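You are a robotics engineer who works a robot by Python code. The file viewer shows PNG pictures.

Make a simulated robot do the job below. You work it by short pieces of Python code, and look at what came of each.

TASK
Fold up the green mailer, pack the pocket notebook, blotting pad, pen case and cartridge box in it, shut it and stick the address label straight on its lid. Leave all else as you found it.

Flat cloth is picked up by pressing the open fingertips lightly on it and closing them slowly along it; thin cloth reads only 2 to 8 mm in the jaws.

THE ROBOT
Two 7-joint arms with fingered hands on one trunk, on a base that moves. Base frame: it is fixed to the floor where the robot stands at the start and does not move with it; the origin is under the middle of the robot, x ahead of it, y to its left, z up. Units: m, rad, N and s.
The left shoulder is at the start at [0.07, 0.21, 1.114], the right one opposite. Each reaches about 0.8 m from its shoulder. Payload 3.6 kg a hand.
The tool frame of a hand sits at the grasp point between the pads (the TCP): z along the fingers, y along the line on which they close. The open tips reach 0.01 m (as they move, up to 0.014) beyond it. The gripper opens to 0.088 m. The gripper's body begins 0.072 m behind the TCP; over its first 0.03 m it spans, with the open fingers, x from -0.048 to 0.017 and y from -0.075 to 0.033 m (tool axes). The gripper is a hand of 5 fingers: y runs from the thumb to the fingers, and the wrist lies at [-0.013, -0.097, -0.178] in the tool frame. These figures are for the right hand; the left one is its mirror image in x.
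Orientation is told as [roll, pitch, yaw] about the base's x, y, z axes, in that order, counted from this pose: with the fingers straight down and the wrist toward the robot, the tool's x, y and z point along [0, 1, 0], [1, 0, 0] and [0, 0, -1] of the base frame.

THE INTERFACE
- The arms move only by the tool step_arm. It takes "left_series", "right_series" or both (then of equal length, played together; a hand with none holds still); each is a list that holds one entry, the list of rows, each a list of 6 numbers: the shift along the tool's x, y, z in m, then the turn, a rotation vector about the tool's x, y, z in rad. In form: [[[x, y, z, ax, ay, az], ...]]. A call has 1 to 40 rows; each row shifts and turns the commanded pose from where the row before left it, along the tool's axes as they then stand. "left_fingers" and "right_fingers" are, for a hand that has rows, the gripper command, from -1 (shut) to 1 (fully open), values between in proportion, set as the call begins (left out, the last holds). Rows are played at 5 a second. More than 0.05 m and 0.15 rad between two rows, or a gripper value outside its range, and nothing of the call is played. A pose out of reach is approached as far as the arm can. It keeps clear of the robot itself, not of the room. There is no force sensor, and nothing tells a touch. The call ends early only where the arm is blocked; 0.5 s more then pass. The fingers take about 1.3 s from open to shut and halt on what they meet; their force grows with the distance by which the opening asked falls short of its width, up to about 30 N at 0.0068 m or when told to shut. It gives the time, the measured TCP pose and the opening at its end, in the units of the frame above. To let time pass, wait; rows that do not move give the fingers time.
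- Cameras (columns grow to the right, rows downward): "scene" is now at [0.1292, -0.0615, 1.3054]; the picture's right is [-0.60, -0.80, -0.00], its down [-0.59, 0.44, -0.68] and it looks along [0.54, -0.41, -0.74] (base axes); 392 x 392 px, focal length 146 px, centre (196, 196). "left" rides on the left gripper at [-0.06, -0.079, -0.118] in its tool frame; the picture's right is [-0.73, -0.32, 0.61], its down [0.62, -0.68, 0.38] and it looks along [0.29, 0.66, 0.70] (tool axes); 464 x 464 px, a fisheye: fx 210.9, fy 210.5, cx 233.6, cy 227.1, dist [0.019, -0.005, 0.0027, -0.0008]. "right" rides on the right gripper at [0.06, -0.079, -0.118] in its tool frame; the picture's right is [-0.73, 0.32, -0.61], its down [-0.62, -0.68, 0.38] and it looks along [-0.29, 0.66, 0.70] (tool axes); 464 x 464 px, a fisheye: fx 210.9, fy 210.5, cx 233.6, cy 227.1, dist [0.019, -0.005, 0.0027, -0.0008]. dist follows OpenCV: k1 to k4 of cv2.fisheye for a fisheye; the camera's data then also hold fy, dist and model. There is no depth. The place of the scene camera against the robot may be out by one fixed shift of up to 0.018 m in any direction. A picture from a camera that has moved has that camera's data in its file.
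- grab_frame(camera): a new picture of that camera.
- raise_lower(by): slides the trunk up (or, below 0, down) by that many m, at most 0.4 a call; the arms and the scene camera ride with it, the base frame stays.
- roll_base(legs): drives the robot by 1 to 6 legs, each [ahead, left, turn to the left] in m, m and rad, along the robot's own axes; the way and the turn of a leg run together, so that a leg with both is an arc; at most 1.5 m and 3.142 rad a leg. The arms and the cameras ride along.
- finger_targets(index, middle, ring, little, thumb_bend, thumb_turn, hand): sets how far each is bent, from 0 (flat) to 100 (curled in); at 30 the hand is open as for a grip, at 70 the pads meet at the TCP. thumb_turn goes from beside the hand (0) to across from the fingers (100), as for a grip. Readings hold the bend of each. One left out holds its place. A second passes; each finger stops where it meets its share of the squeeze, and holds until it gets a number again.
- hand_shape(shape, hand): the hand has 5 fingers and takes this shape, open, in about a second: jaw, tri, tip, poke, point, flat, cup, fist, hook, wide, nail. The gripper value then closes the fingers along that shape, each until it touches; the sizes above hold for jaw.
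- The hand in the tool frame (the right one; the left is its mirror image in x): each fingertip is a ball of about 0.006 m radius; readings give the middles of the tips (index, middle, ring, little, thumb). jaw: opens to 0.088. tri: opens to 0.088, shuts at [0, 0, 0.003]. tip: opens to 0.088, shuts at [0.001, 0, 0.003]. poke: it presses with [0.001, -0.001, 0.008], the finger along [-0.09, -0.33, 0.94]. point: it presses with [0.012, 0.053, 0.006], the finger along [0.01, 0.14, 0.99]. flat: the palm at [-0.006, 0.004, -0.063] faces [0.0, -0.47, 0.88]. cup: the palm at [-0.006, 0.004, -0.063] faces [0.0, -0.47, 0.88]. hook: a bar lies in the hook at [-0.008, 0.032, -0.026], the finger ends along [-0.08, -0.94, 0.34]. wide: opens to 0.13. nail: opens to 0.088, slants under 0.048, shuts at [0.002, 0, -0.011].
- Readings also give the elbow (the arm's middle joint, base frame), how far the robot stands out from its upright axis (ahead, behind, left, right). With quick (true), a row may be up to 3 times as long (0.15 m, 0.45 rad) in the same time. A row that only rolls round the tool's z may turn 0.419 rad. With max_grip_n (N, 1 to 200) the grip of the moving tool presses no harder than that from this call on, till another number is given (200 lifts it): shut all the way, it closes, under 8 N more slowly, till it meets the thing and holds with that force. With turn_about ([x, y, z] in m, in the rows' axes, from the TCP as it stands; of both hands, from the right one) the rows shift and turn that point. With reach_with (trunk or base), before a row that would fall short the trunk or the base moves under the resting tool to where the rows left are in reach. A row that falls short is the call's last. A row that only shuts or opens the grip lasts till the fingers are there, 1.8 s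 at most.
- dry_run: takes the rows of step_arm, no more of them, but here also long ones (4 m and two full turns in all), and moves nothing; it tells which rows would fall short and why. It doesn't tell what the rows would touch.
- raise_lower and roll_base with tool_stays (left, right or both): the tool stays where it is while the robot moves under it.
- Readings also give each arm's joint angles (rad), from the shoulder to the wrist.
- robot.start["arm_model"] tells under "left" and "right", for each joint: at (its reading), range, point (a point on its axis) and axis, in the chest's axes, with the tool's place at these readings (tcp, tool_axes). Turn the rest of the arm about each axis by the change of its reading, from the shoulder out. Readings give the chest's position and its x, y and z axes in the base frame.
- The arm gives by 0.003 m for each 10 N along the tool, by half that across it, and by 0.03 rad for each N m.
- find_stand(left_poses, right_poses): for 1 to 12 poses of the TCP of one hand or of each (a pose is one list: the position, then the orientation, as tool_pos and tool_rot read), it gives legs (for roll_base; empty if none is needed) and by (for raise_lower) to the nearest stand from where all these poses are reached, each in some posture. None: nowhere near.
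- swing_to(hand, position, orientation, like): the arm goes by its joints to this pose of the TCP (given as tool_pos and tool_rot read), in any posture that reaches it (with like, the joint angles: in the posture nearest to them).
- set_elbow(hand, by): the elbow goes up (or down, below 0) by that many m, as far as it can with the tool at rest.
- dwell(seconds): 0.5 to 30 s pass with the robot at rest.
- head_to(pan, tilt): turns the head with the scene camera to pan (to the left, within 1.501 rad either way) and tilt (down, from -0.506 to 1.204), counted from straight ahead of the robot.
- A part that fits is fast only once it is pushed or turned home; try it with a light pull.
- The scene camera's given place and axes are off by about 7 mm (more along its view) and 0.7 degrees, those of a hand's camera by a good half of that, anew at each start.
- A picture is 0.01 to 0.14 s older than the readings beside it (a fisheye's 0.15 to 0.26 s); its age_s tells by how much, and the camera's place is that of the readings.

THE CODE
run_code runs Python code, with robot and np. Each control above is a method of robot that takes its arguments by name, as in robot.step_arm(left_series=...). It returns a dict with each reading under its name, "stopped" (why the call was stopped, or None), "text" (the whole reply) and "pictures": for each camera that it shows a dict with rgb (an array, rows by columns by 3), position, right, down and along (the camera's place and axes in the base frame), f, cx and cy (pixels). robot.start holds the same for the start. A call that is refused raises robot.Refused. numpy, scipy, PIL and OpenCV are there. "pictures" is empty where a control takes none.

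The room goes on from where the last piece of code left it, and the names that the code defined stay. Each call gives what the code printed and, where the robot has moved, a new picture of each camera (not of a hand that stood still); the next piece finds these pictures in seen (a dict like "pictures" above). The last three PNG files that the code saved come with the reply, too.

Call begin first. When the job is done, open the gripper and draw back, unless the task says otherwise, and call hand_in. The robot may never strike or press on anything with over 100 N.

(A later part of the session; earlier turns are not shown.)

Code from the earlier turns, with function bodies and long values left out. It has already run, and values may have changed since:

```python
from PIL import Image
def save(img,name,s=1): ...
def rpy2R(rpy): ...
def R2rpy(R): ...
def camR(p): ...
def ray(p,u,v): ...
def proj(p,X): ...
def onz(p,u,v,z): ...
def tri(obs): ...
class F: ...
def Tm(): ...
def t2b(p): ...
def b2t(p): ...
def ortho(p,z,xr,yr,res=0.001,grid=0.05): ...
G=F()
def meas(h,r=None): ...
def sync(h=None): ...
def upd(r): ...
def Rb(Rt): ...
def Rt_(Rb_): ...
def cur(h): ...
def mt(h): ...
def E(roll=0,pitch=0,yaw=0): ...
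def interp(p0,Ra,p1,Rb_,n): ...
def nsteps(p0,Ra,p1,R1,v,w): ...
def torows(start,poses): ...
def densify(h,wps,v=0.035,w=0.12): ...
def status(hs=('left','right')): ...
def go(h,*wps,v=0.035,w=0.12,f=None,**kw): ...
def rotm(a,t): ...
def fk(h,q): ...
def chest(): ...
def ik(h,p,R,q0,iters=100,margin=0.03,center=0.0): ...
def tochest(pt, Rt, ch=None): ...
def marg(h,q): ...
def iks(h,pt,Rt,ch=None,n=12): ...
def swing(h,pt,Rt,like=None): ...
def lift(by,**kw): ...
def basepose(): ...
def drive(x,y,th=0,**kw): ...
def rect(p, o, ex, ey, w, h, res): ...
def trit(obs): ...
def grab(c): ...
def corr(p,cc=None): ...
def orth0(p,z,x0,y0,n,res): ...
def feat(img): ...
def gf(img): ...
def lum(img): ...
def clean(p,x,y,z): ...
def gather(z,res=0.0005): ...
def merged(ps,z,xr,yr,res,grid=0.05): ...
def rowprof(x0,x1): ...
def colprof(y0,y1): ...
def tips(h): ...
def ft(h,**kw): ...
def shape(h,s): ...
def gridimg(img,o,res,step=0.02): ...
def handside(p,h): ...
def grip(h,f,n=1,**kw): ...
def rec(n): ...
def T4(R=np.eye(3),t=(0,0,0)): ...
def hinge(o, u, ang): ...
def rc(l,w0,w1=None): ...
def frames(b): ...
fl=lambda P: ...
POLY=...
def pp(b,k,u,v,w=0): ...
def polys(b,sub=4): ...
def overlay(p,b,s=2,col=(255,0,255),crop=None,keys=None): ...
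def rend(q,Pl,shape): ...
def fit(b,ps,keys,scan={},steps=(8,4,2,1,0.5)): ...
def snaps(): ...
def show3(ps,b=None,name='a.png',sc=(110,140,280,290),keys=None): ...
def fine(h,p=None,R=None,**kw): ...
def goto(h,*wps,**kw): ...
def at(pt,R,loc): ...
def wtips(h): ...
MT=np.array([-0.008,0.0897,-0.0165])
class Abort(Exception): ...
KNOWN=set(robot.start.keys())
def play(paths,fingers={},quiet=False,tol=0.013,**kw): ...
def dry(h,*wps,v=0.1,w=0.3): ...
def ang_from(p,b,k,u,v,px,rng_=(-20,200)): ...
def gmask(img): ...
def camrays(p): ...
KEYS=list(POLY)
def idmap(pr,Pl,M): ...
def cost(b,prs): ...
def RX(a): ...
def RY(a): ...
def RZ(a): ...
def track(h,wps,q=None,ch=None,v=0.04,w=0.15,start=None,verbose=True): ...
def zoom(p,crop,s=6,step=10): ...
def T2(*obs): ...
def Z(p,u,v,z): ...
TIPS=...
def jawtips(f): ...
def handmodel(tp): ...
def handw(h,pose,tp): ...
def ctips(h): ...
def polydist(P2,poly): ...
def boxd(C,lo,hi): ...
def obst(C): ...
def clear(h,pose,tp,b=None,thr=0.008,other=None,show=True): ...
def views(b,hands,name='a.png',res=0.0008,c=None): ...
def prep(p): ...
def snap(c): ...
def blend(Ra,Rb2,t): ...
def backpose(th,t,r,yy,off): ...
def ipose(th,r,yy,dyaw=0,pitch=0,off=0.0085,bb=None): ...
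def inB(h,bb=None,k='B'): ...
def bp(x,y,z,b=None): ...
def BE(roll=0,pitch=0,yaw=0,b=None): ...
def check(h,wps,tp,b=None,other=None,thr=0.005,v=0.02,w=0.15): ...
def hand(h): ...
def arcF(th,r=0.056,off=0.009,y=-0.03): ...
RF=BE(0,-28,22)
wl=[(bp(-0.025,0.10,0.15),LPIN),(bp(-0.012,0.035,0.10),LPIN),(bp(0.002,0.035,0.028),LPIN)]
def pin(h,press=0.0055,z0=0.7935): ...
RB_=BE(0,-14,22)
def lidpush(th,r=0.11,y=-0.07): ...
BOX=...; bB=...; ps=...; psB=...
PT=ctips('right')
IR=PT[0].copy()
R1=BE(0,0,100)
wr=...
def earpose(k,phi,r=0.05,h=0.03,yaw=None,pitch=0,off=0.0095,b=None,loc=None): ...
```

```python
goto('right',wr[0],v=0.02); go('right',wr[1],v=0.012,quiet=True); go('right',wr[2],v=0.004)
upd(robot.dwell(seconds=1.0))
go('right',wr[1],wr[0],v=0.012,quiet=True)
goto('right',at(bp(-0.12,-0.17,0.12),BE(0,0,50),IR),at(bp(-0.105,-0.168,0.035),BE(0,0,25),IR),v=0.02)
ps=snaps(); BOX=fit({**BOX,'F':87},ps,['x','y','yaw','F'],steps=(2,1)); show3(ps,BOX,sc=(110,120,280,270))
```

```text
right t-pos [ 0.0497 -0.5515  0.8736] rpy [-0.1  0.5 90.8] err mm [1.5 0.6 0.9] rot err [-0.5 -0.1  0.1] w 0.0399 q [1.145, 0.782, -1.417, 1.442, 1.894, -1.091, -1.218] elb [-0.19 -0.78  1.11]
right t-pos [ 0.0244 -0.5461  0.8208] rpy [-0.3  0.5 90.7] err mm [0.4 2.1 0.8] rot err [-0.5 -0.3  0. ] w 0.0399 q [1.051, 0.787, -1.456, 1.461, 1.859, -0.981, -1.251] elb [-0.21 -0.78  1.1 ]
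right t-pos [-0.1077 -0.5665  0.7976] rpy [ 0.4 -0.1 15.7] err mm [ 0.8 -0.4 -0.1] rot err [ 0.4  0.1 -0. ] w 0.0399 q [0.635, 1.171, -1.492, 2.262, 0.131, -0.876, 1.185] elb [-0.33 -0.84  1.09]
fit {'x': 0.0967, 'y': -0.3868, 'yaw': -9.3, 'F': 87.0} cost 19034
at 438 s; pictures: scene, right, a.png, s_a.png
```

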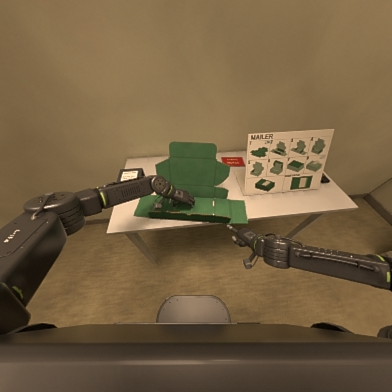

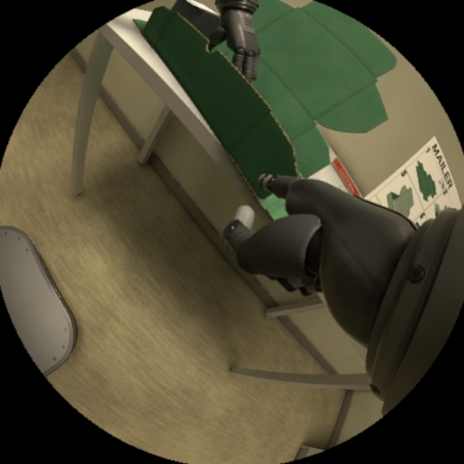

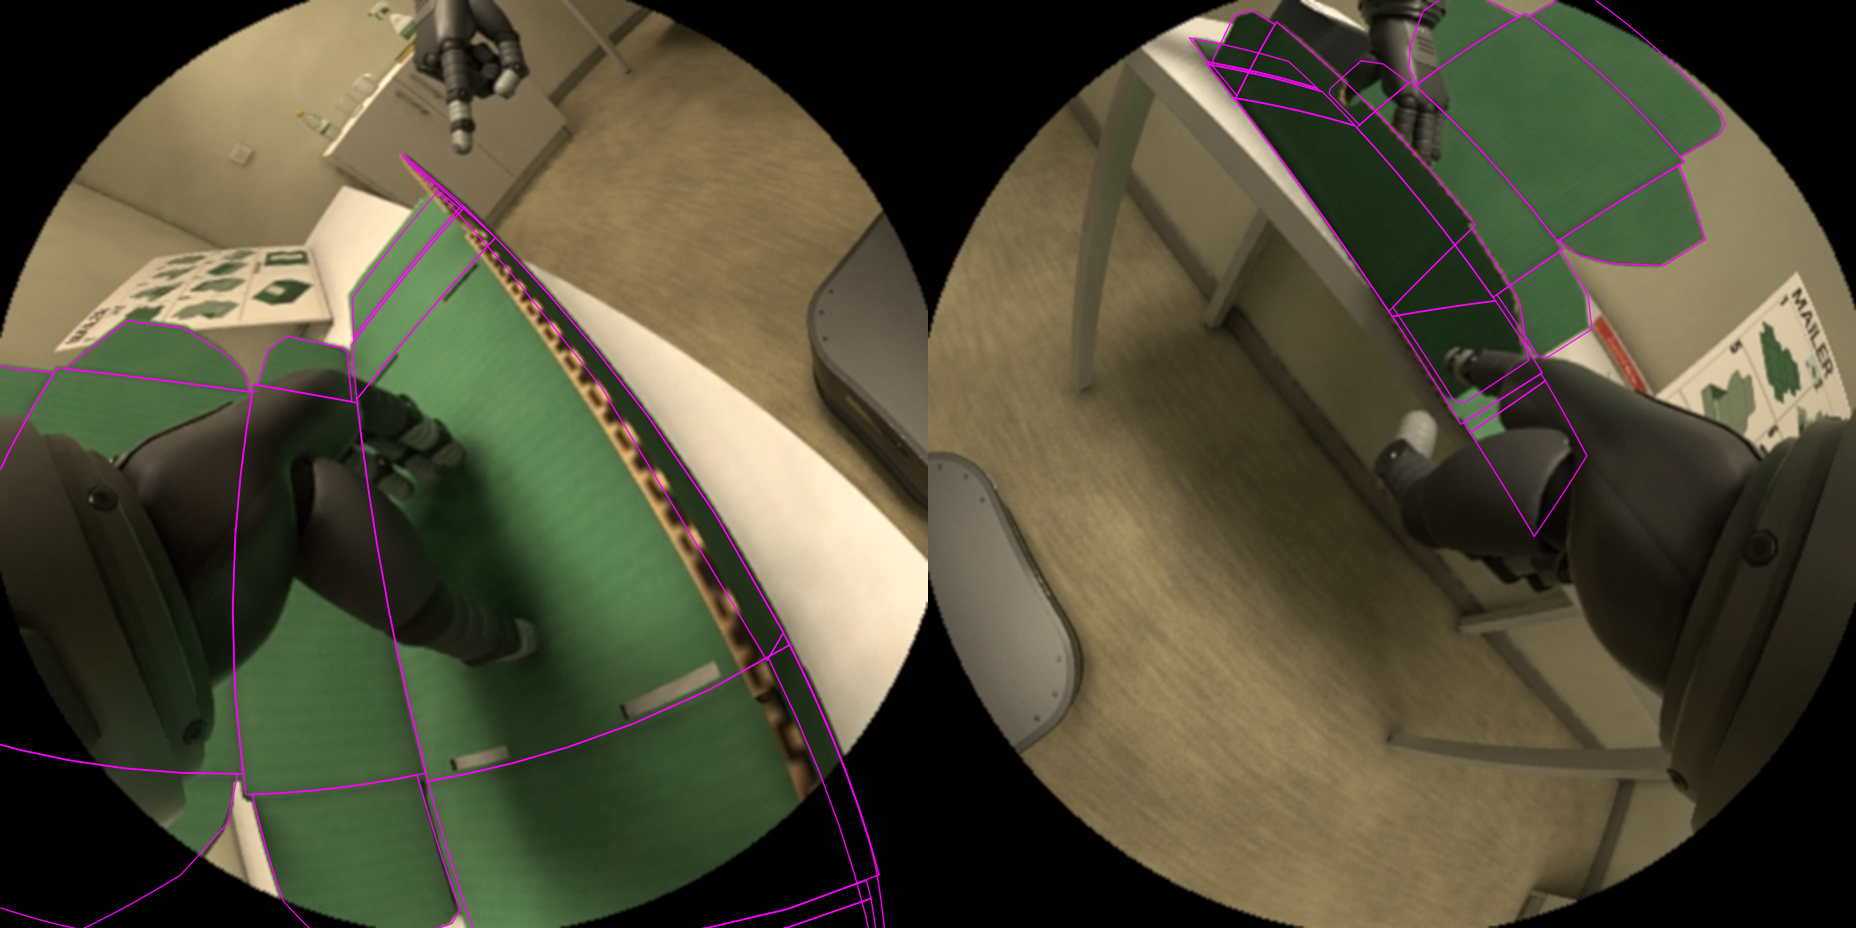

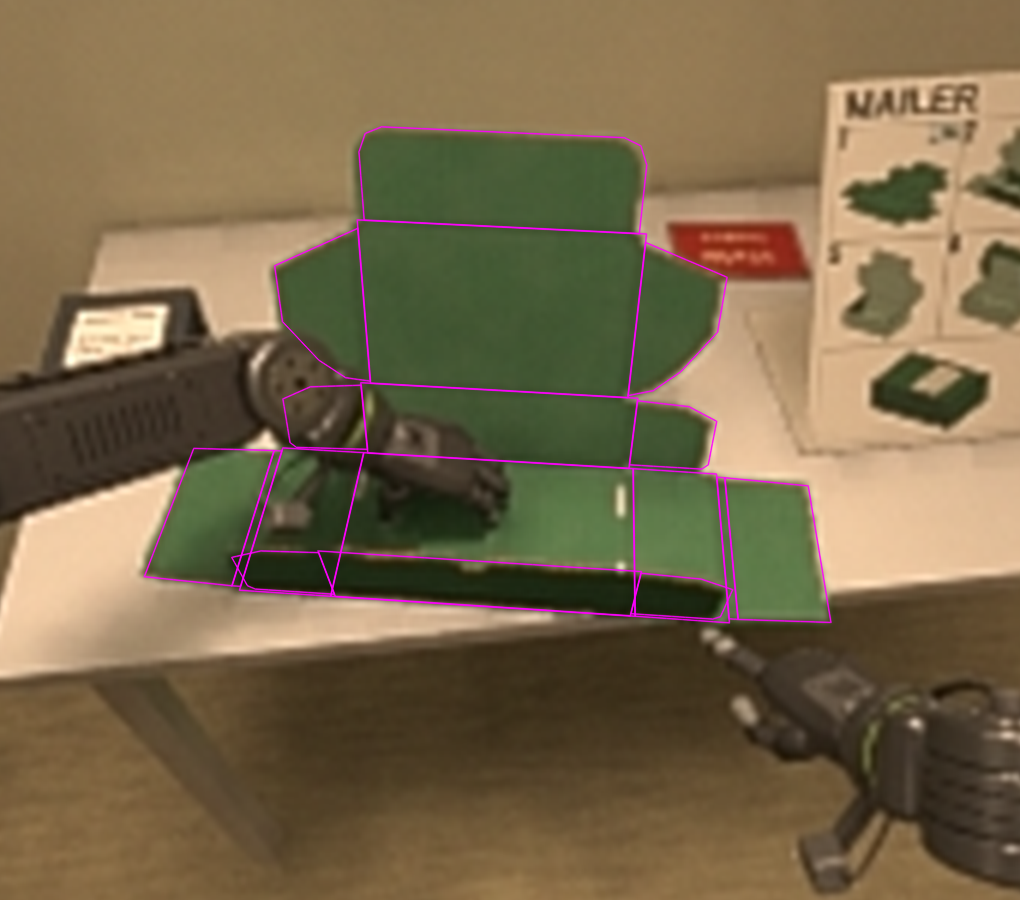

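```python
import inspect
def clear(h,pose,tp,b=None,thr=0.008,other=None,show=True):
    C,r,N=handw(h,pose,tp); o=obst(C)
    if b is not None:
        M=frames(b)
        for k in KEYS:
            Lc=(C-M[k][:3,3])@M[k][:3,:3]; o[k]=np.hypot(polydist(Lc[:,:2],POLY[k]),Lc[:,2])-0.0015
    if other is not None:
        C2,r2,_=handw(*other); o['hand']=(np.linalg.norm(C[:,None]-C2,axis=2)-r2).min(1)
    out=[]
    for k,d in o.items():
        d=d-r; parts={}
        for i in np.where(d<thr)[0]: parts[N[i]]=min(parts.get(N[i],1),d[i])
        if parts: out.append(k+': '+', '.join('%s %d'%(a,round(v*1000)) for a,v in sorted(parts.items(),key=lambda t:t[1])[:4]))
    if show: print(' | '.join(out) or 'clear')
    return out
BOX['F']=88
yawF=lambda phi: np.interp(phi,[0,60,90,120],[25,60,80,90])
go('right',*[earpose('FR',a,yaw=yawF(a),off=0.0085) for a in list(range(0,111,10))+[116]],v=0.007,w=0.07); status(['left'])
psB=snaps()
upd(robot.dwell(seconds=8))
go('right',*[earpose('FR',a,yaw=yawF(a),off=0.0085) for a in (100,85,70)],earpose('FR',70,yaw=70,off=0.03),v=0.008,w=0.07,quiet=True)
ps=snaps(); BOX=fit({**BOX,'FR':88},ps,['F','FR'],steps=(4,2,1)); show3(ps,BOX,sc=(110,120,280,270))
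Image.fromarray(np.hstack([overlay(psB[i],{**BOX,'FR':116},2,keys=['F','FR','base']) for i in (1,2)])).save('b.png')
```

```text
right t-pos [ 0.0511 -0.5666  0.7934] rpy [ 0.5 -0.5 79.2] err mm [ 0.1 -2.8 -1. ] rot err [ 0.6  0.4 -0.2] w 0.0376 q [1.131, 0.759, -1.655, 1.316, 2.044, -0.791, -1.272] elb [-0.2  -0.77  1.11]
left t-pos [ 0.1036 -0.3492  0.7919] rpy [  8.   -0.6 -94.4] err mm [-1.5  0.2  3.9] rot err [-0.6  0.1  0.2] w 0.07 q [1.105, 0.471, -1.595, 1.223, 1.78, -0.696, -1.112] elb [-0.09 -0.05  1.08]
fit {'F': 86.0, 'FR': 90.0} cost 19468
at 456 s; pictures: scene, right, a.png, s_a.png, b.png
```

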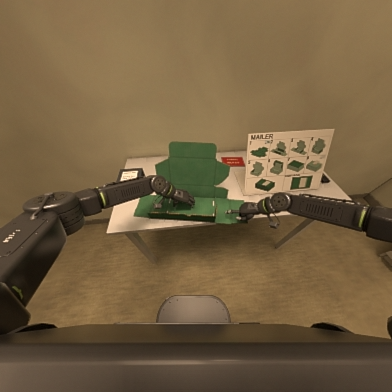

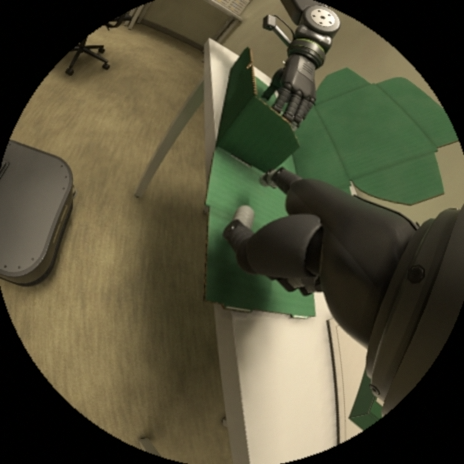

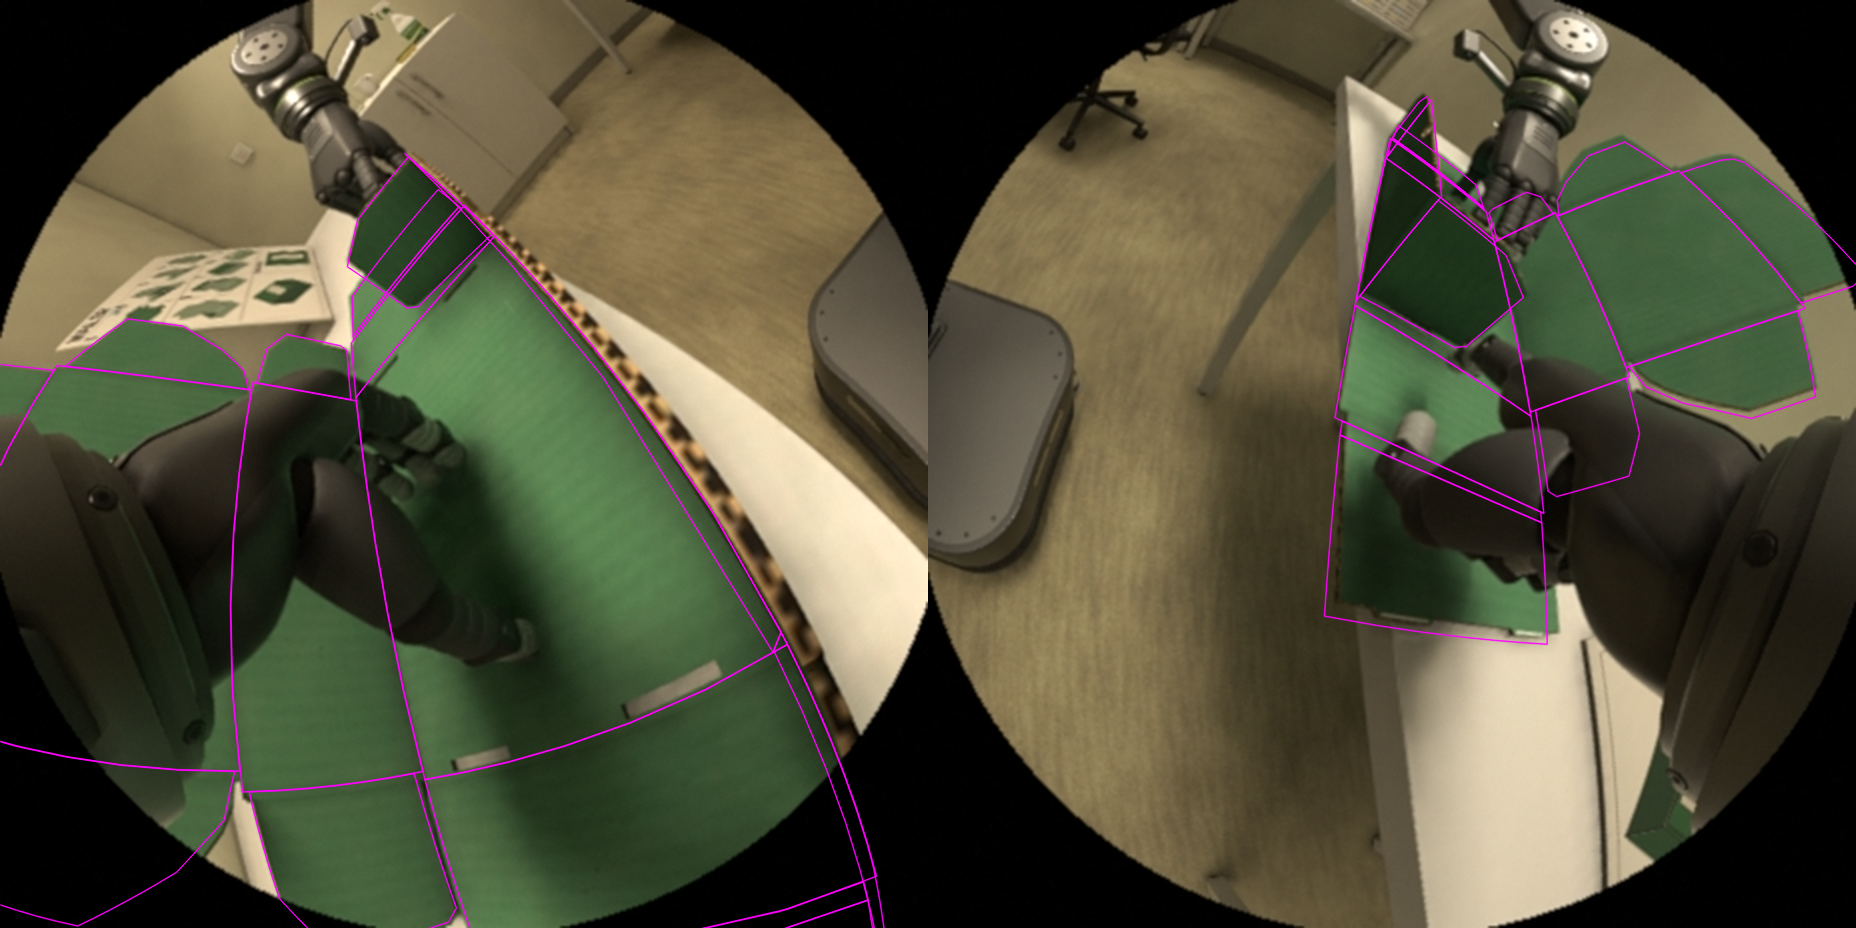

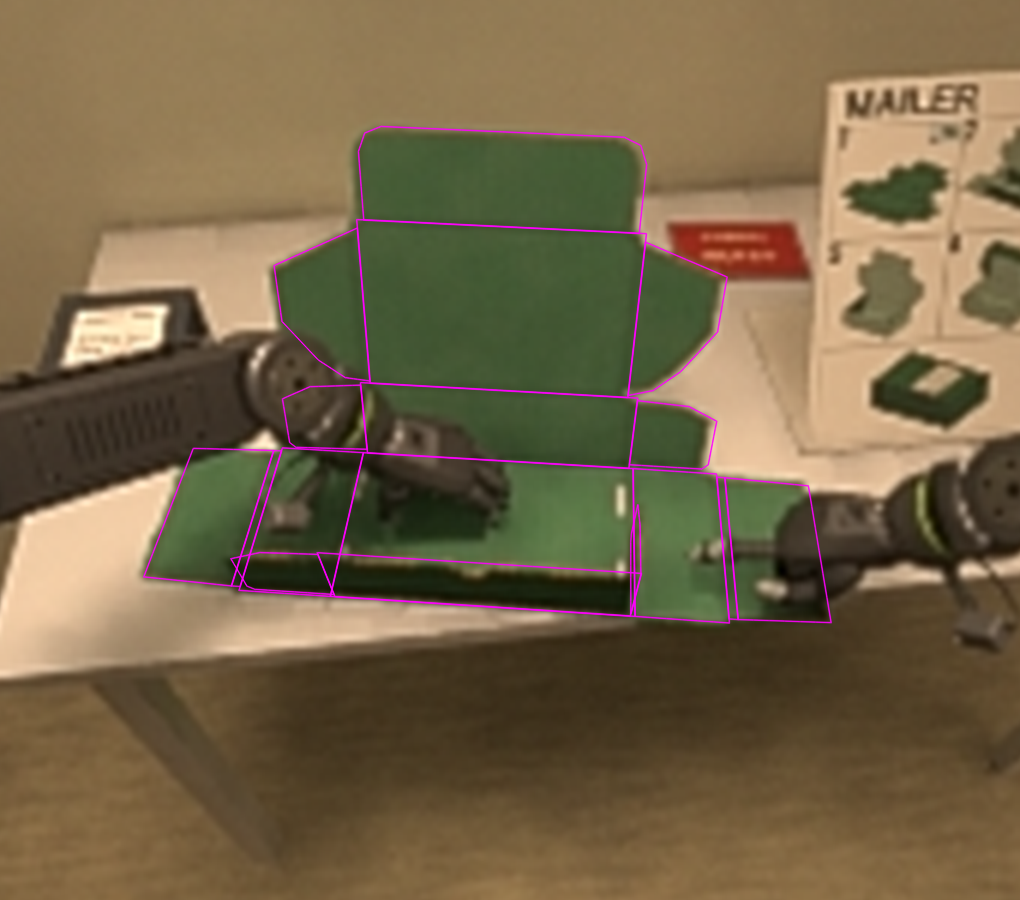

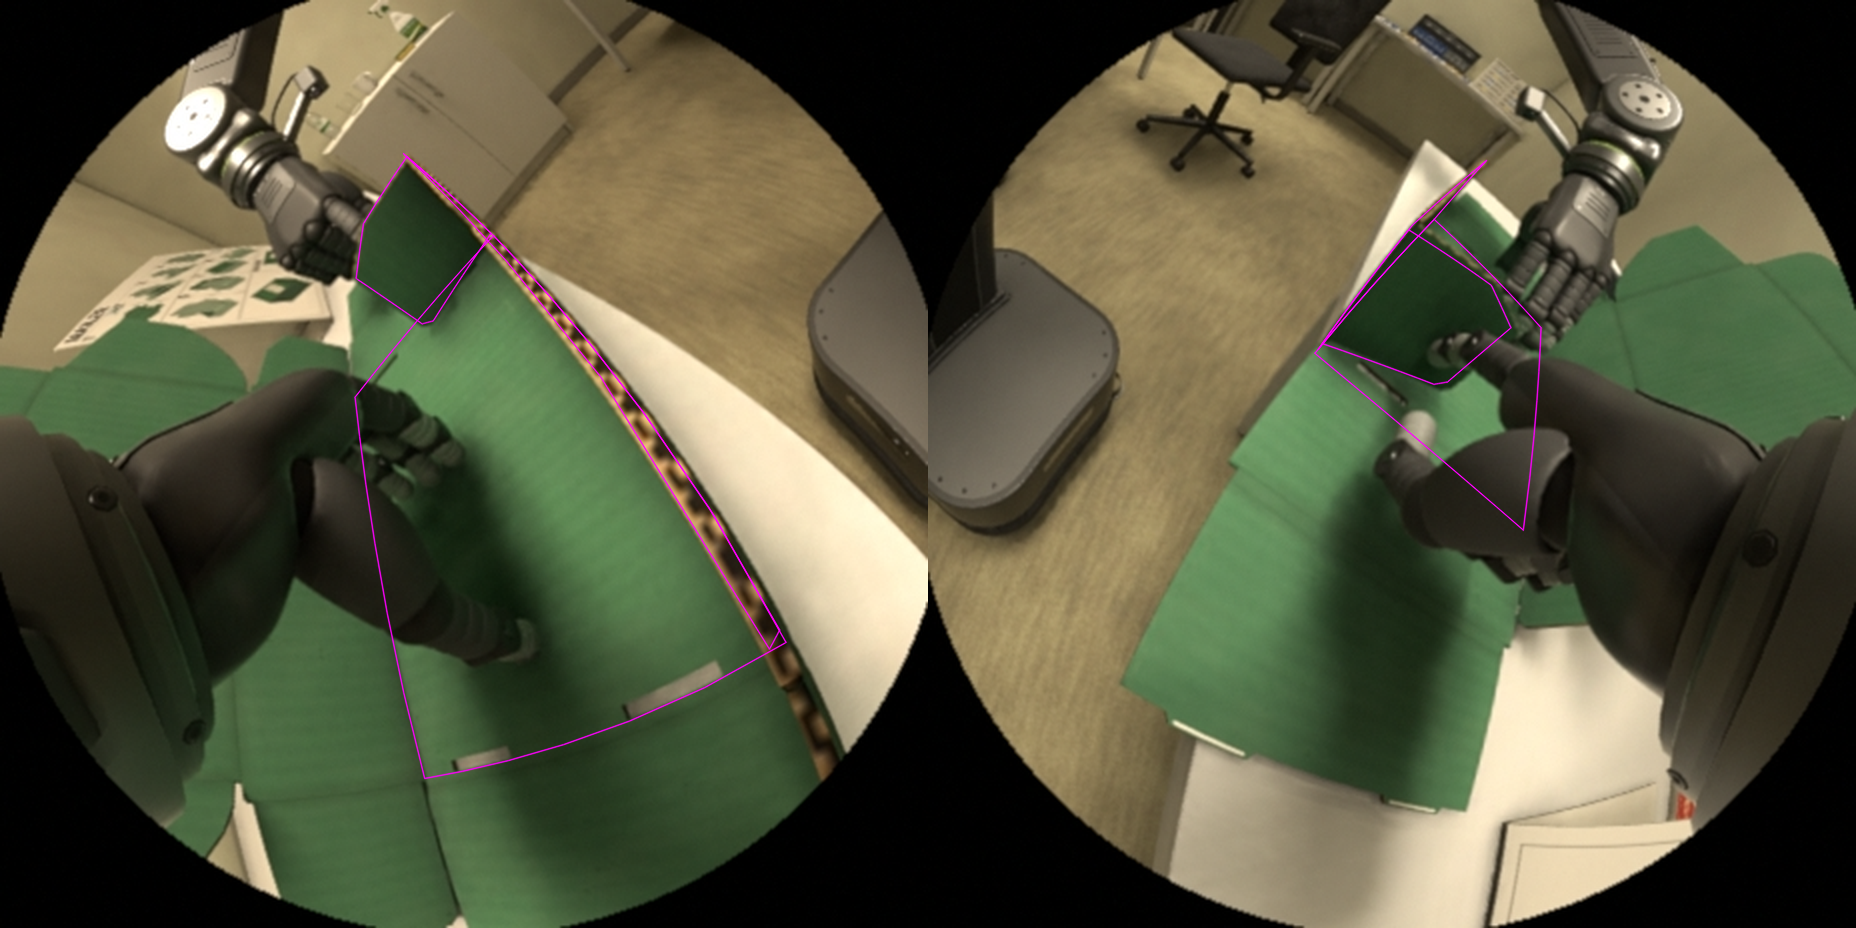

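```python
BOX.update(F=84,FR=90)
p,R=cur('right'); go('right',(p+[-0.01,-0.01,0.09],BE(0,0,60)),v=0.02,quiet=True)
p,R=cur('left'); PINL_=(p.copy(),R); go('left',(p+[0,0,0.022],R),v=0.008,quiet=True)
def drive(x,y,th=0,**kw):
    X,Y,T=basepose(); d=np.array([x-X,y-Y]); legs=[]
    if abs(th-T)>0.012: legs.append([0,0,float(th-T)]); T=th
    c,s=np.cos(T),np.sin(T)
    if np.linalg.norm(d)>0.003: legs.append([float(c*d[0]+s*d[1]),float(-s*d[0]+c*d[1]),0])
    r=upd(robot.roll_base(legs=legs,**kw)); ex=[l for l in r['text'].split('\n') if l.split(':')[0] not in KNOWN]
    upd(robot.dwell(seconds=0.7)); sync(); print('base',np.round(basepose(),4),'chest',b2t(G.r['chest position']),ex); return r
drive(-0.345,-0.46,-0.03,tool_stays='both'); status()
ps=snaps(); BOX=fit(BOX,ps,['x','y','yaw','F','FR','B'],steps=(2,1)); show3(ps,BOX,sc=(90,120,260,270))
```

```text
base [-0.3429 -0.4542 -0.025 ] chest [-0.3419 -0.4568  1.2048] []
left t-pos [ 0.1037 -0.3428  0.8112] rpy [  7.9  -0.2 -94.6] err mm [0. 0. 0.] rot err [0. 0. 0.] w 0.071 q [1.117, 0.878, -1.672, 1.765, 1.656, -0.646, -1.0] elb [-0.07 -0.04  1.11]
right t-pos [-0.0038 -0.6222  0.8851] rpy [ 0.4  0.2 50.4] err mm [0. 0. 0.] rot err [0. 0. 0.] w 0.0403 q [1.279, 1.271, -1.873, 2.423, 0.738, -0.677, 0.532] elb [-0.18 -0.95  1.16]
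fit {'x': 0.0967, 'y': -0.388, 'yaw': -9.3, 'F': 84.0, 'FR': 88.0, 'B': 77.0} cost 19766
at 464 s; pictures: scene, right, left, a.png, s_a.png
```

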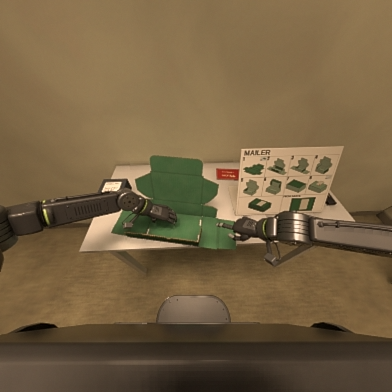

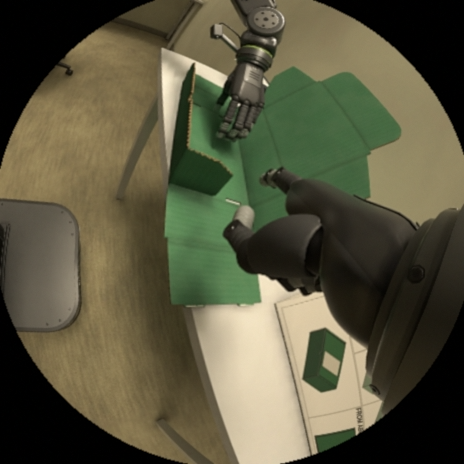

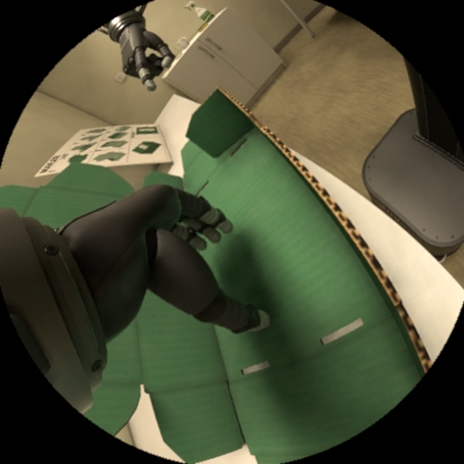

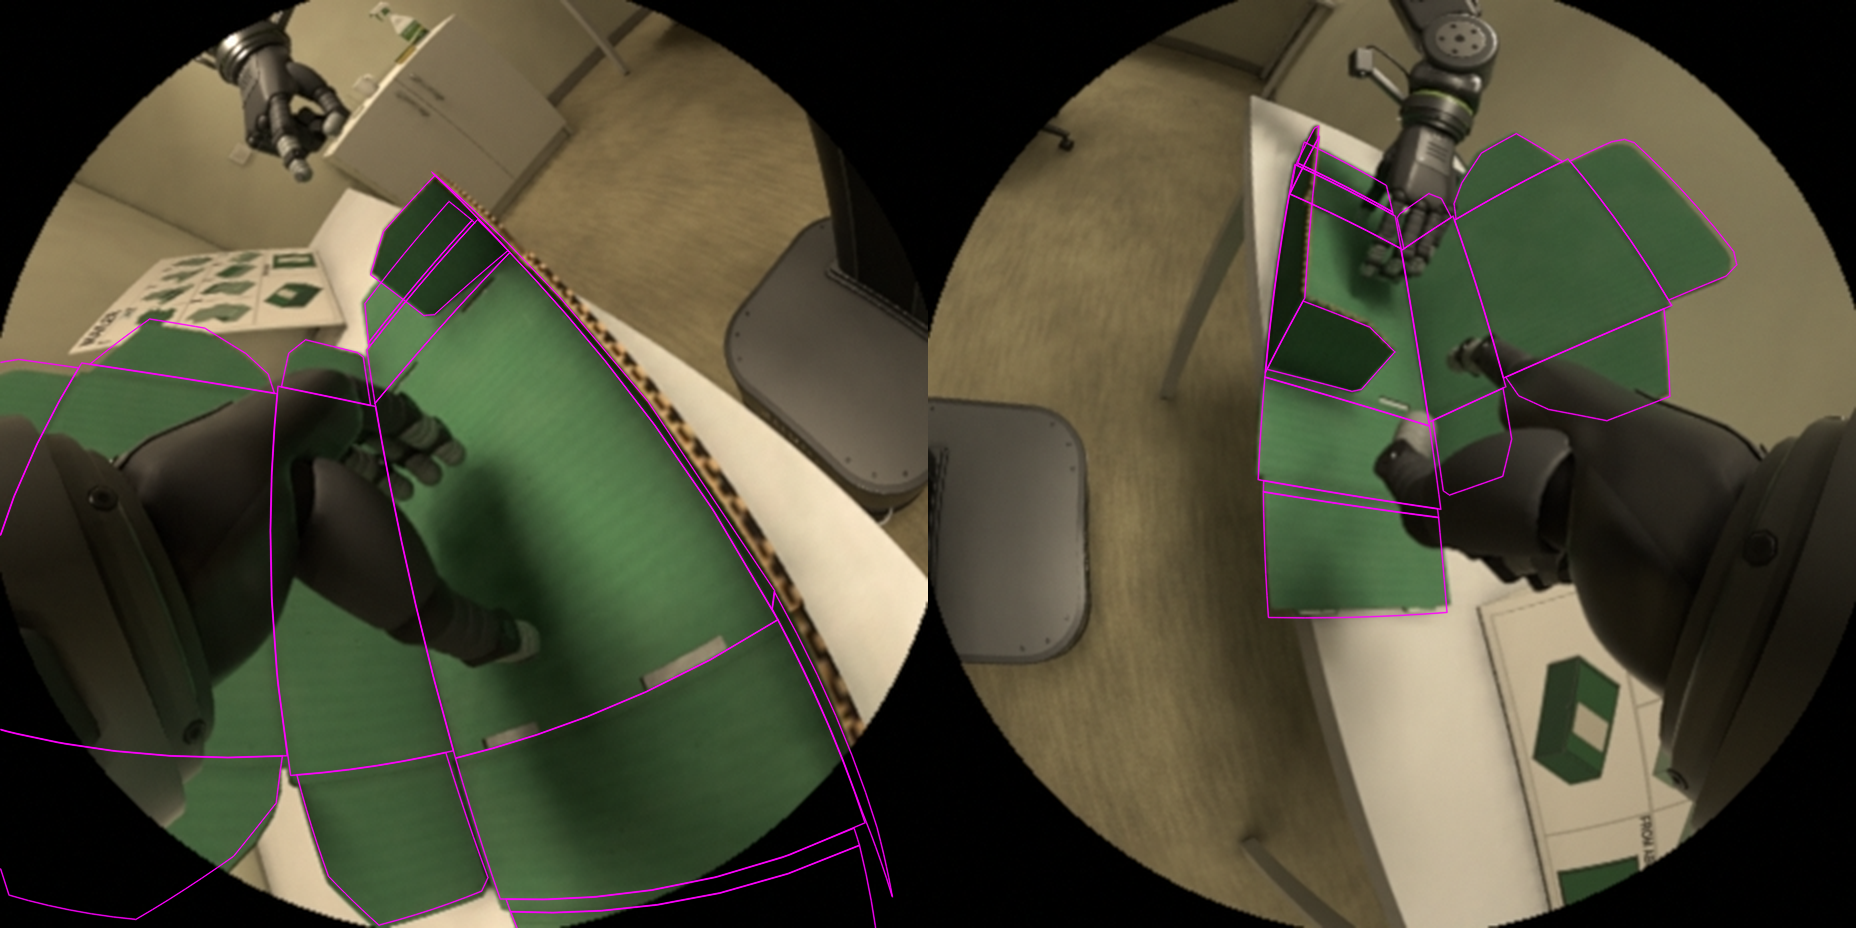

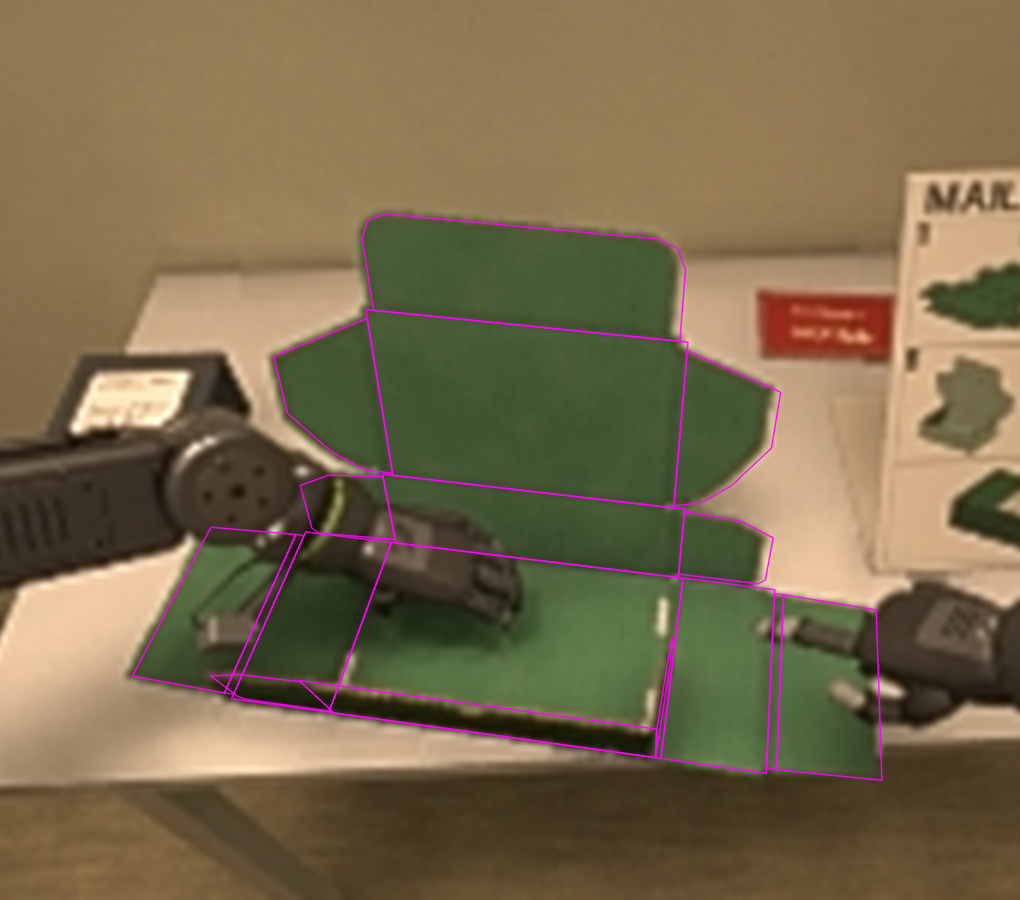

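```python
import inspect
print(BOX)
status()
ps=snaps()
show3(ps,BOX)
```

```text
{'x': 0.0967, 'y': -0.38799999999999996, 'z': 0.782, 'yaw': -9.299999999999999, 'pitch': 0, 'roll': 0, 'F': 84, 'B': 77, 'FL': 0, 'FR': 88, 'BL': 3, 'BR': 0, 'L': 0, 'R': -0.5, 'Ls': 0, 'Rs': 0, 'Li': 0, 'Ri': 0, 'lid': -2, 'DL': 20, 'DR': 0, 'T': 0}
left t-pos [ 0.1037 -0.3428  0.8112] rpy [  7.9  -0.2 -94.6] err mm [0. 0. 0.] rot err [0. 0. 0.] w 0.071 q [1.117, 0.878, -1.672, 1.765, 1.656, -0.646, -1.0] elb [-0.07 -0.04  1.11]
right t-pos [-0.0038 -0.6222  0.8851] rpy [ 0.4  0.2 50.4] err mm [0. 0. 0.] rot err [0. 0. 0.] w 0.0403 q [1.279, 1.271, -1.873, 2.423, 0.738, -0.677, 0.532] elb [-0.18 -0.95  1.16]
at 464 s; pictures: a.png, s_a.png
```

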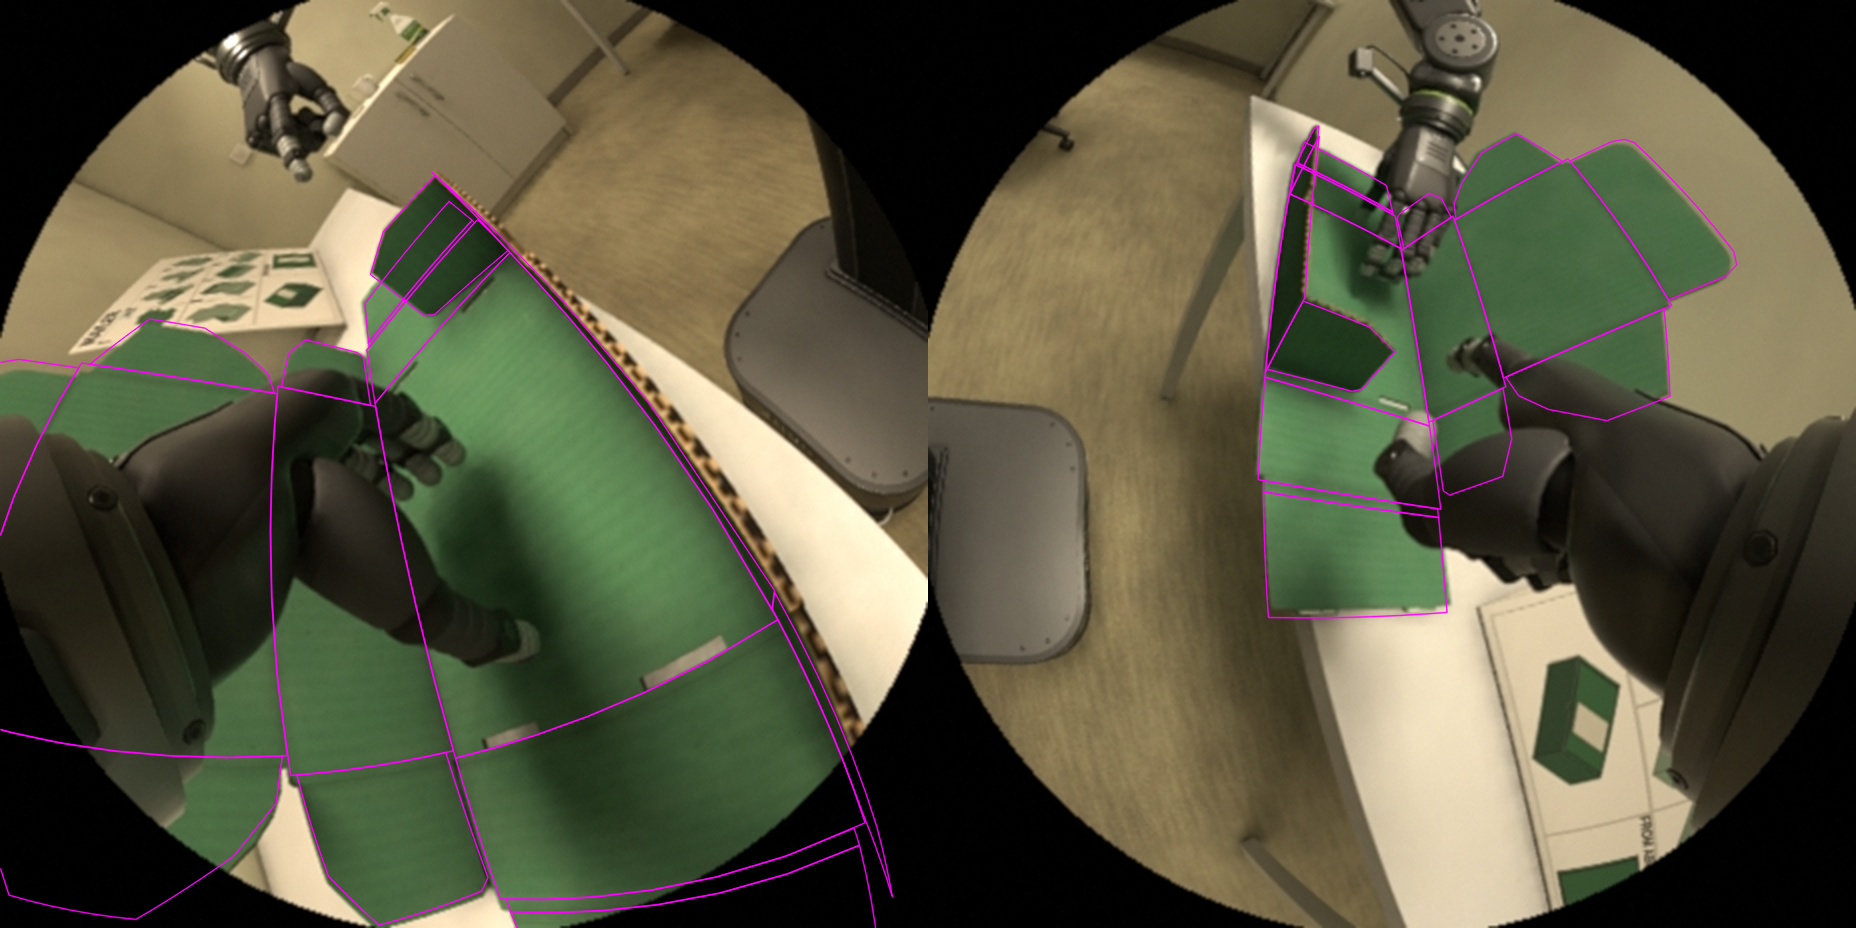

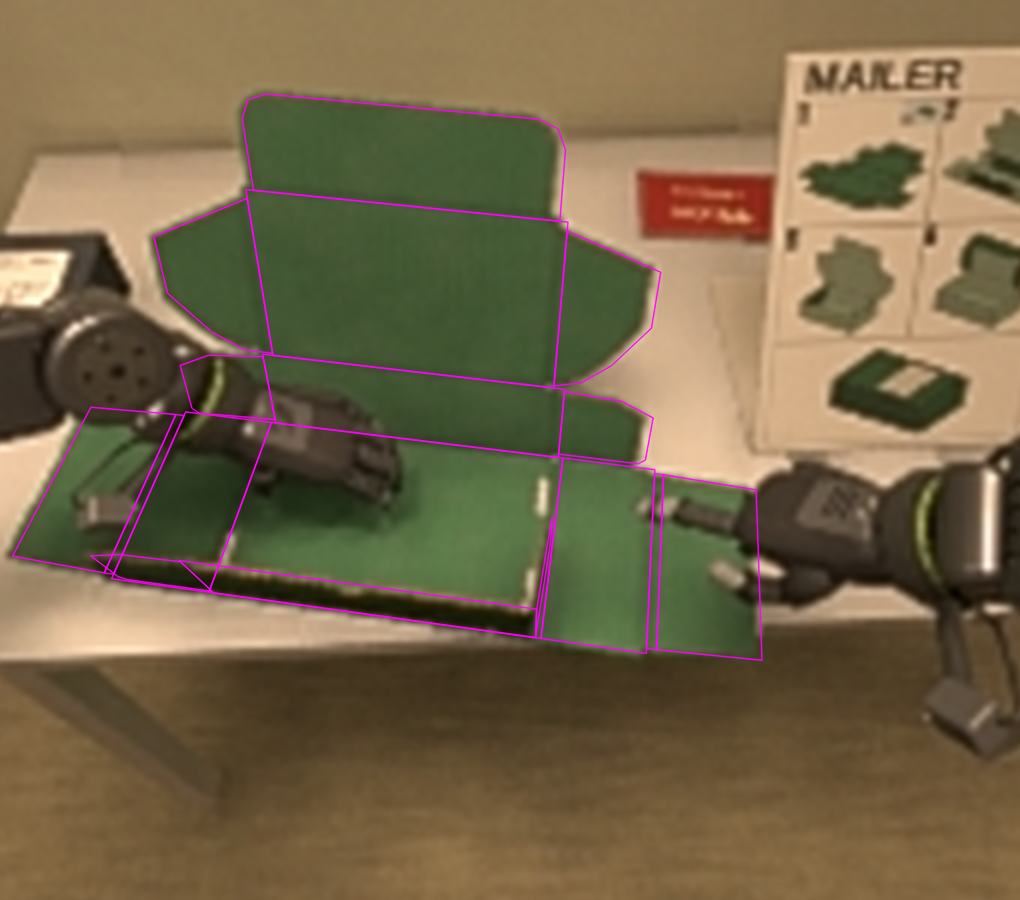

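```python
def wallB(th,r=0.058,y=-0.095,yaw=100,pitch=0,off=0.0085,b=None):
    b=b or BOX
    return at(pp({**b,'B':th},'B',r,y,-off),BE(0,pitch,yaw,b),IR)
pre1=at(bp(0.0,-0.225,0.07),BE(0,0,80),IR)
pre2=at(bp(0.125,-0.225,0.06),BE(0,0,100),IR)
pre3=wallB(62)
wps=[pre1,pre2,pre3,wallB(77)]
check('right',wps,PT,BOX,other=hand('left'),thr=0.01)
track('right',wps+[wallB(100)])
for th in (90,100,105,110):
    print(th); clear('right',wallB(th),PT,{**BOX,'B':th},other=hand('left'),thr=0.01)
    p,R=mt('left'); clear('left',(np.r_[p[:2],0.7935],R),ctips('left'),{**BOX,'B':th},thr=0.01)
```

```text
right check: card@14: palm -18, flange -12, thumb -4, middle_tip 0 | stand@13: flange -3, palm -1 | B@20: index -2, index_tip 0 | BR@20: thumb 2, index 2, thumb_tip 4 | lid@20: index -2, index_tip 9 | DR@20: index -4, palm -4
0 ok [ 1.25  1.24 -1.86  1.97  1.71 -0.53 -0.78] margin 0.54
1 ok [ 1.14  0.74 -1.49  1.05  2.1  -1.13 -1.57] margin 0.29
2 ok [ 1.1   0.54 -1.46  1.13  1.9  -1.   -1.28] margin 0.42
3 ok [ 1.09  0.59 -1.45  1.23  1.87 -0.98 -1.21] margin 0.43
4 ok [ 1.08  0.65 -1.46  1.37  1.82 -0.94 -1.13] margin 0.47
90
B: index_tip 0, index 1 | BR: thumb 3, thumb_tip 5, index 5 | lid: index 1, index_tip 9 | DR: index 2, palm 7
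table: index_tip 3, thumb_tip 4, middle_tip 5, index 10 | base: index_tip -1, thumb_tip 0, middle_tip 2, index 6
100
B: index_tip 0, index 2 | BR: thumb 4, thumb_tip 6, index 8 | lid: index 3, index_tip 9 | DR: index 5
table: index_tip 3, thumb_tip 4, middle_tip 5, index 10 | base: index_tip -1, thumb_tip 0, middle_tip 2, index 6 | DL: wrist 7
105
B: index_tip 0, index 2 | BR: thumb 4, thumb_tip 6, index 9 | lid: index 5, index_tip 9 | DR: index 6
table: index_tip 3, thumb_tip 4, middle_tip 5, index 10 | base: index_tip -1, thumb_tip 0, middle_tip 2, index 6 | lid: flange 5, wrist 7, palm 9 | DL: wrist -9, flange 1
110
B: index_tip 0, index 3 | BR: thumb 5, thumb_tip 6 | lid: index 6, index_tip 9 | DR: index 7
table: index_tip 3, thumb_tip 4, middle_tip 5, index 10 | base: index_tip -1, thumb_tip 0, middle_tip 2, index 6 | B: little 6 | lid: flange -8, wrist -7, palm 1, little 2 | T: wrist 2 | DL: wrist -24, flange -12
at 464 s; pictures: none, as the robot has not moved
```

```python
def mind(h,pose,tp,b=None,other=None):
    C,r,N=handw(h,pose,tp); o=obst(C); b=b or BOX; M=frames(b)
    for k in KEYS:
        Lc=(C-M[k][:3,3])@M[k][:3,:3]; o[k]=np.hypot(polydist(Lc[:,:2],POLY[k]),Lc[:,2])-0.0015
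    if other is not None:
        C2,r2,_=handw(*other); o['hand']=(np.linalg.norm(C[:,None]-C2,axis=2)-r2).min(1)
    return {k:int(round(1000*(d-r).min())) for k,d in o.items()}
for pitch in (-10,0,15,30):
  for yaw in (60,70,80,90,100):
    a=mind('right',at(pp(BOX,'BR',0.085,0.035,-0.016),BE(0,pitch,yaw),IR),PT)
    c=mind('right',at(pp(BOX,'BR',0.055,0.035,-0.016),BE(0,pitch,yaw),IR),PT)
    d=mind('right',wallB(77,yaw=yaw,pitch=pitch,y=-0.11),PT)
    print(pitch,yaw,'pass',{k:a[k] for k in('card','stand','BR','DR')},'touch',{k:c[k] for k in('card','BR','DR')},'wall',{k:d[k] for k in('card','BR','DR')})
```

```text
-10 60 pass {'card': 10, 'stand': 88, 'BR': 15, 'DR': 74} touch {'card': 11, 'BR': -5, 'DR': 53} wall {'card': 60, 'BR': -8, 'DR': -1}
-10 70 pass {'card': -3, 'stand': 75, 'BR': 15, 'DR': 75} touch {'card': 0, 'BR': -2, 'DR': 54} wall {'card': 45, 'BR': -8, 'DR': -3}
-10 80 pass {'card': -8, 'stand': 61, 'BR': 15, 'DR': 75} touch {'card': -7, 'BR': 1, 'DR': 54} wall {'card': 27, 'BR': -5, 'DR': -3}
-10 90 pass {'card': -11, 'stand': 42, 'BR': 15, 'DR': 75} touch {'card': -13, 'BR': 4, 'DR': 54} wall {'card': 7, 'BR': -8, 'DR': -2}
-10 100 pass {'card': -18, 'stand': 13, 'BR': 15, 'DR': 75} touch {'card': -16, 'BR': 6, 'DR': 54} wall {'card': -12, 'BR': -1, 'DR': 0}
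0 60 pass {'card': 14, 'stand': 87, 'BR': 15, 'DR': 72} touch {'card': 15, 'BR': -6, 'DR': 49} wall {'card': 65, 'BR': -8, 'DR': -5}
0 70 pass {'card': 2, 'stand': 76, 'BR': 15, 'DR': 72} touch {'card': 6, 'BR': -3, 'DR': 50} wall {'card': 55, 'BR': -6, 'DR': -7}
0 80 pass {'card': -8, 'stand': 62, 'BR': 15, 'DR': 72} touch {'card': -5, 'BR': 0, 'DR': 50} wall {'card': 39, 'BR': -5, 'DR': -9}
0 90 pass {'card': -9, 'stand': 40, 'BR': 15, 'DR': 72} touch {'card': -6, 'BR': 2, 'DR': 50} wall {'card': 20, 'BR': -8, 'DR': -8}
0 100 pass {'card': -14, 'stand': 16, 'BR': 15, 'DR': 72} touch {'card': -16, 'BR': 5, 'DR': 50} wall {'card': 0, 'BR': -2, 'DR': -4}
15 60 pass {'card': 18, 'stand': 86, 'BR': 14, 'DR': 65} touch {'card': 22, 'BR': -4, 'DR': 40} wall {'card': 73, 'BR': -6, 'DR': -9}
15 70 pass {'card': 7, 'stand': 76, 'BR': 15, 'DR': 65} touch {'card': 14, 'BR': -2, 'DR': 40} wall {'card': 66, 'BR': -5, 'DR': -11}
15 80 pass {'card': -4, 'stand': 57, 'BR': 15, 'DR': 65} touch {'card': 6, 'BR': 0, 'DR': 41} wall {'card': 58, 'BR': -4, 'DR': -12}
15 90 pass {'card': -8, 'stand': 40, 'BR': 15, 'DR': 65} touch {'card': 4, 'BR': 2, 'DR': 41} wall {'card': 42, 'BR': -3, 'DR': -11}
15 100 pass {'card': -8, 'stand': 26, 'BR': 15, 'DR': 65} touch {'card': 1, 'BR': 3, 'DR': 41} wall {'card': 31, 'BR': -3, 'DR': -10}
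30 60 pass {'card': 18, 'stand': 87, 'BR': 12, 'DR': 54} touch {'card': 29, 'BR': -1, 'DR': 29} wall {'card': 83, 'BR': -2, 'DR': -14}
30 70 pass {'card': 9, 'stand': 77, 'BR': 12, 'DR': 54} touch {'card': 24, 'BR': 0, 'DR': 28} wall {'card': 78, 'BR': -2, 'DR': -14}
30 80 pass {'card': 1, 'stand': 69, 'BR': 12, 'DR': 53} touch {'card': 19, 'BR': 0, 'DR': 27} wall {'card': 77, 'BR': -2, 'DR': -18}
30 90 pass {'card': -3, 'stand': 60, 'BR': 12, 'DR': 52} touch {'card': 18, 'BR': 1, 'DR': 24} wall {'card': 71, 'BR': -1, 'DR': -17}
30 100 pass {'card': -5, 'stand': 54, 'BR': 12, 'DR': 49} touch {'card': 20, 'BR': 1, 'DR': 20} wall {'card': 69, 'BR': -1, 'DR': -17}
at 464 s; pictures: none, as the robot has not moved
```

```python
Rr=BE(0,25,80)
tp_=lambda r,h,off,R_=None,b=None,k='BR',s=1: at(pp(b or BOX,k,r,s*h,-off),Rr if R_ is None else R_,IR)
wps=[at(bp(0.0,-0.21,0.10),BE(0,15,65),IR), tp_(0.062,0.085,-0.03,BE(0,25,70)), tp_(0.062,0.083,0.016,BE(0,25,70)), tp_(0.05,0.045,0.017), tp_(0.04,0.04,0.011)]
check('right',wps,PT,BOX,other=hand('left'),thr=0.02)
track('right',wps)
for B_,e in ((77,0),(85,10),(95,20),(95,40)):
    b2={**BOX,'B':B_,'BR':e}; print(B_,e,{k:v for k,v in mind('right',tp_(0.04,0.04,0.0085,b=b2),PT,b2).items() if v<25})
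```

```text
right check: BR@12: index -5, index_tip 3, thumb_tip 12 | DR@9: index 14 | card@11: little 18
0 ok [ 1.39  1.19 -1.83  2.23  1.2  -0.9   0.12] margin 0.29
1 ok [ 1.44  0.87 -1.78  1.88  1.4  -1.1  -0.05] margin 0.32
2 ok [ 1.41  0.79 -1.75  1.67  1.47 -1.08 -0.19] margin 0.33
3 ok [ 1.33  0.72 -1.75  1.56  1.48 -1.04 -0.41] margin 0.37
4 ok [ 1.32  0.7  -1.74  1.57  1.45 -1.04 -0.37] margin 0.37
77 0 {'BR': -7, 'DR': 19}
85 10 {'BR': -3, 'DR': 19}
95 20 {'BR': 0, 'DR': 18}
95 40 {'BR': 0, 'DR': 17}
at 464 s; pictures: none, as the robot has not moved
```

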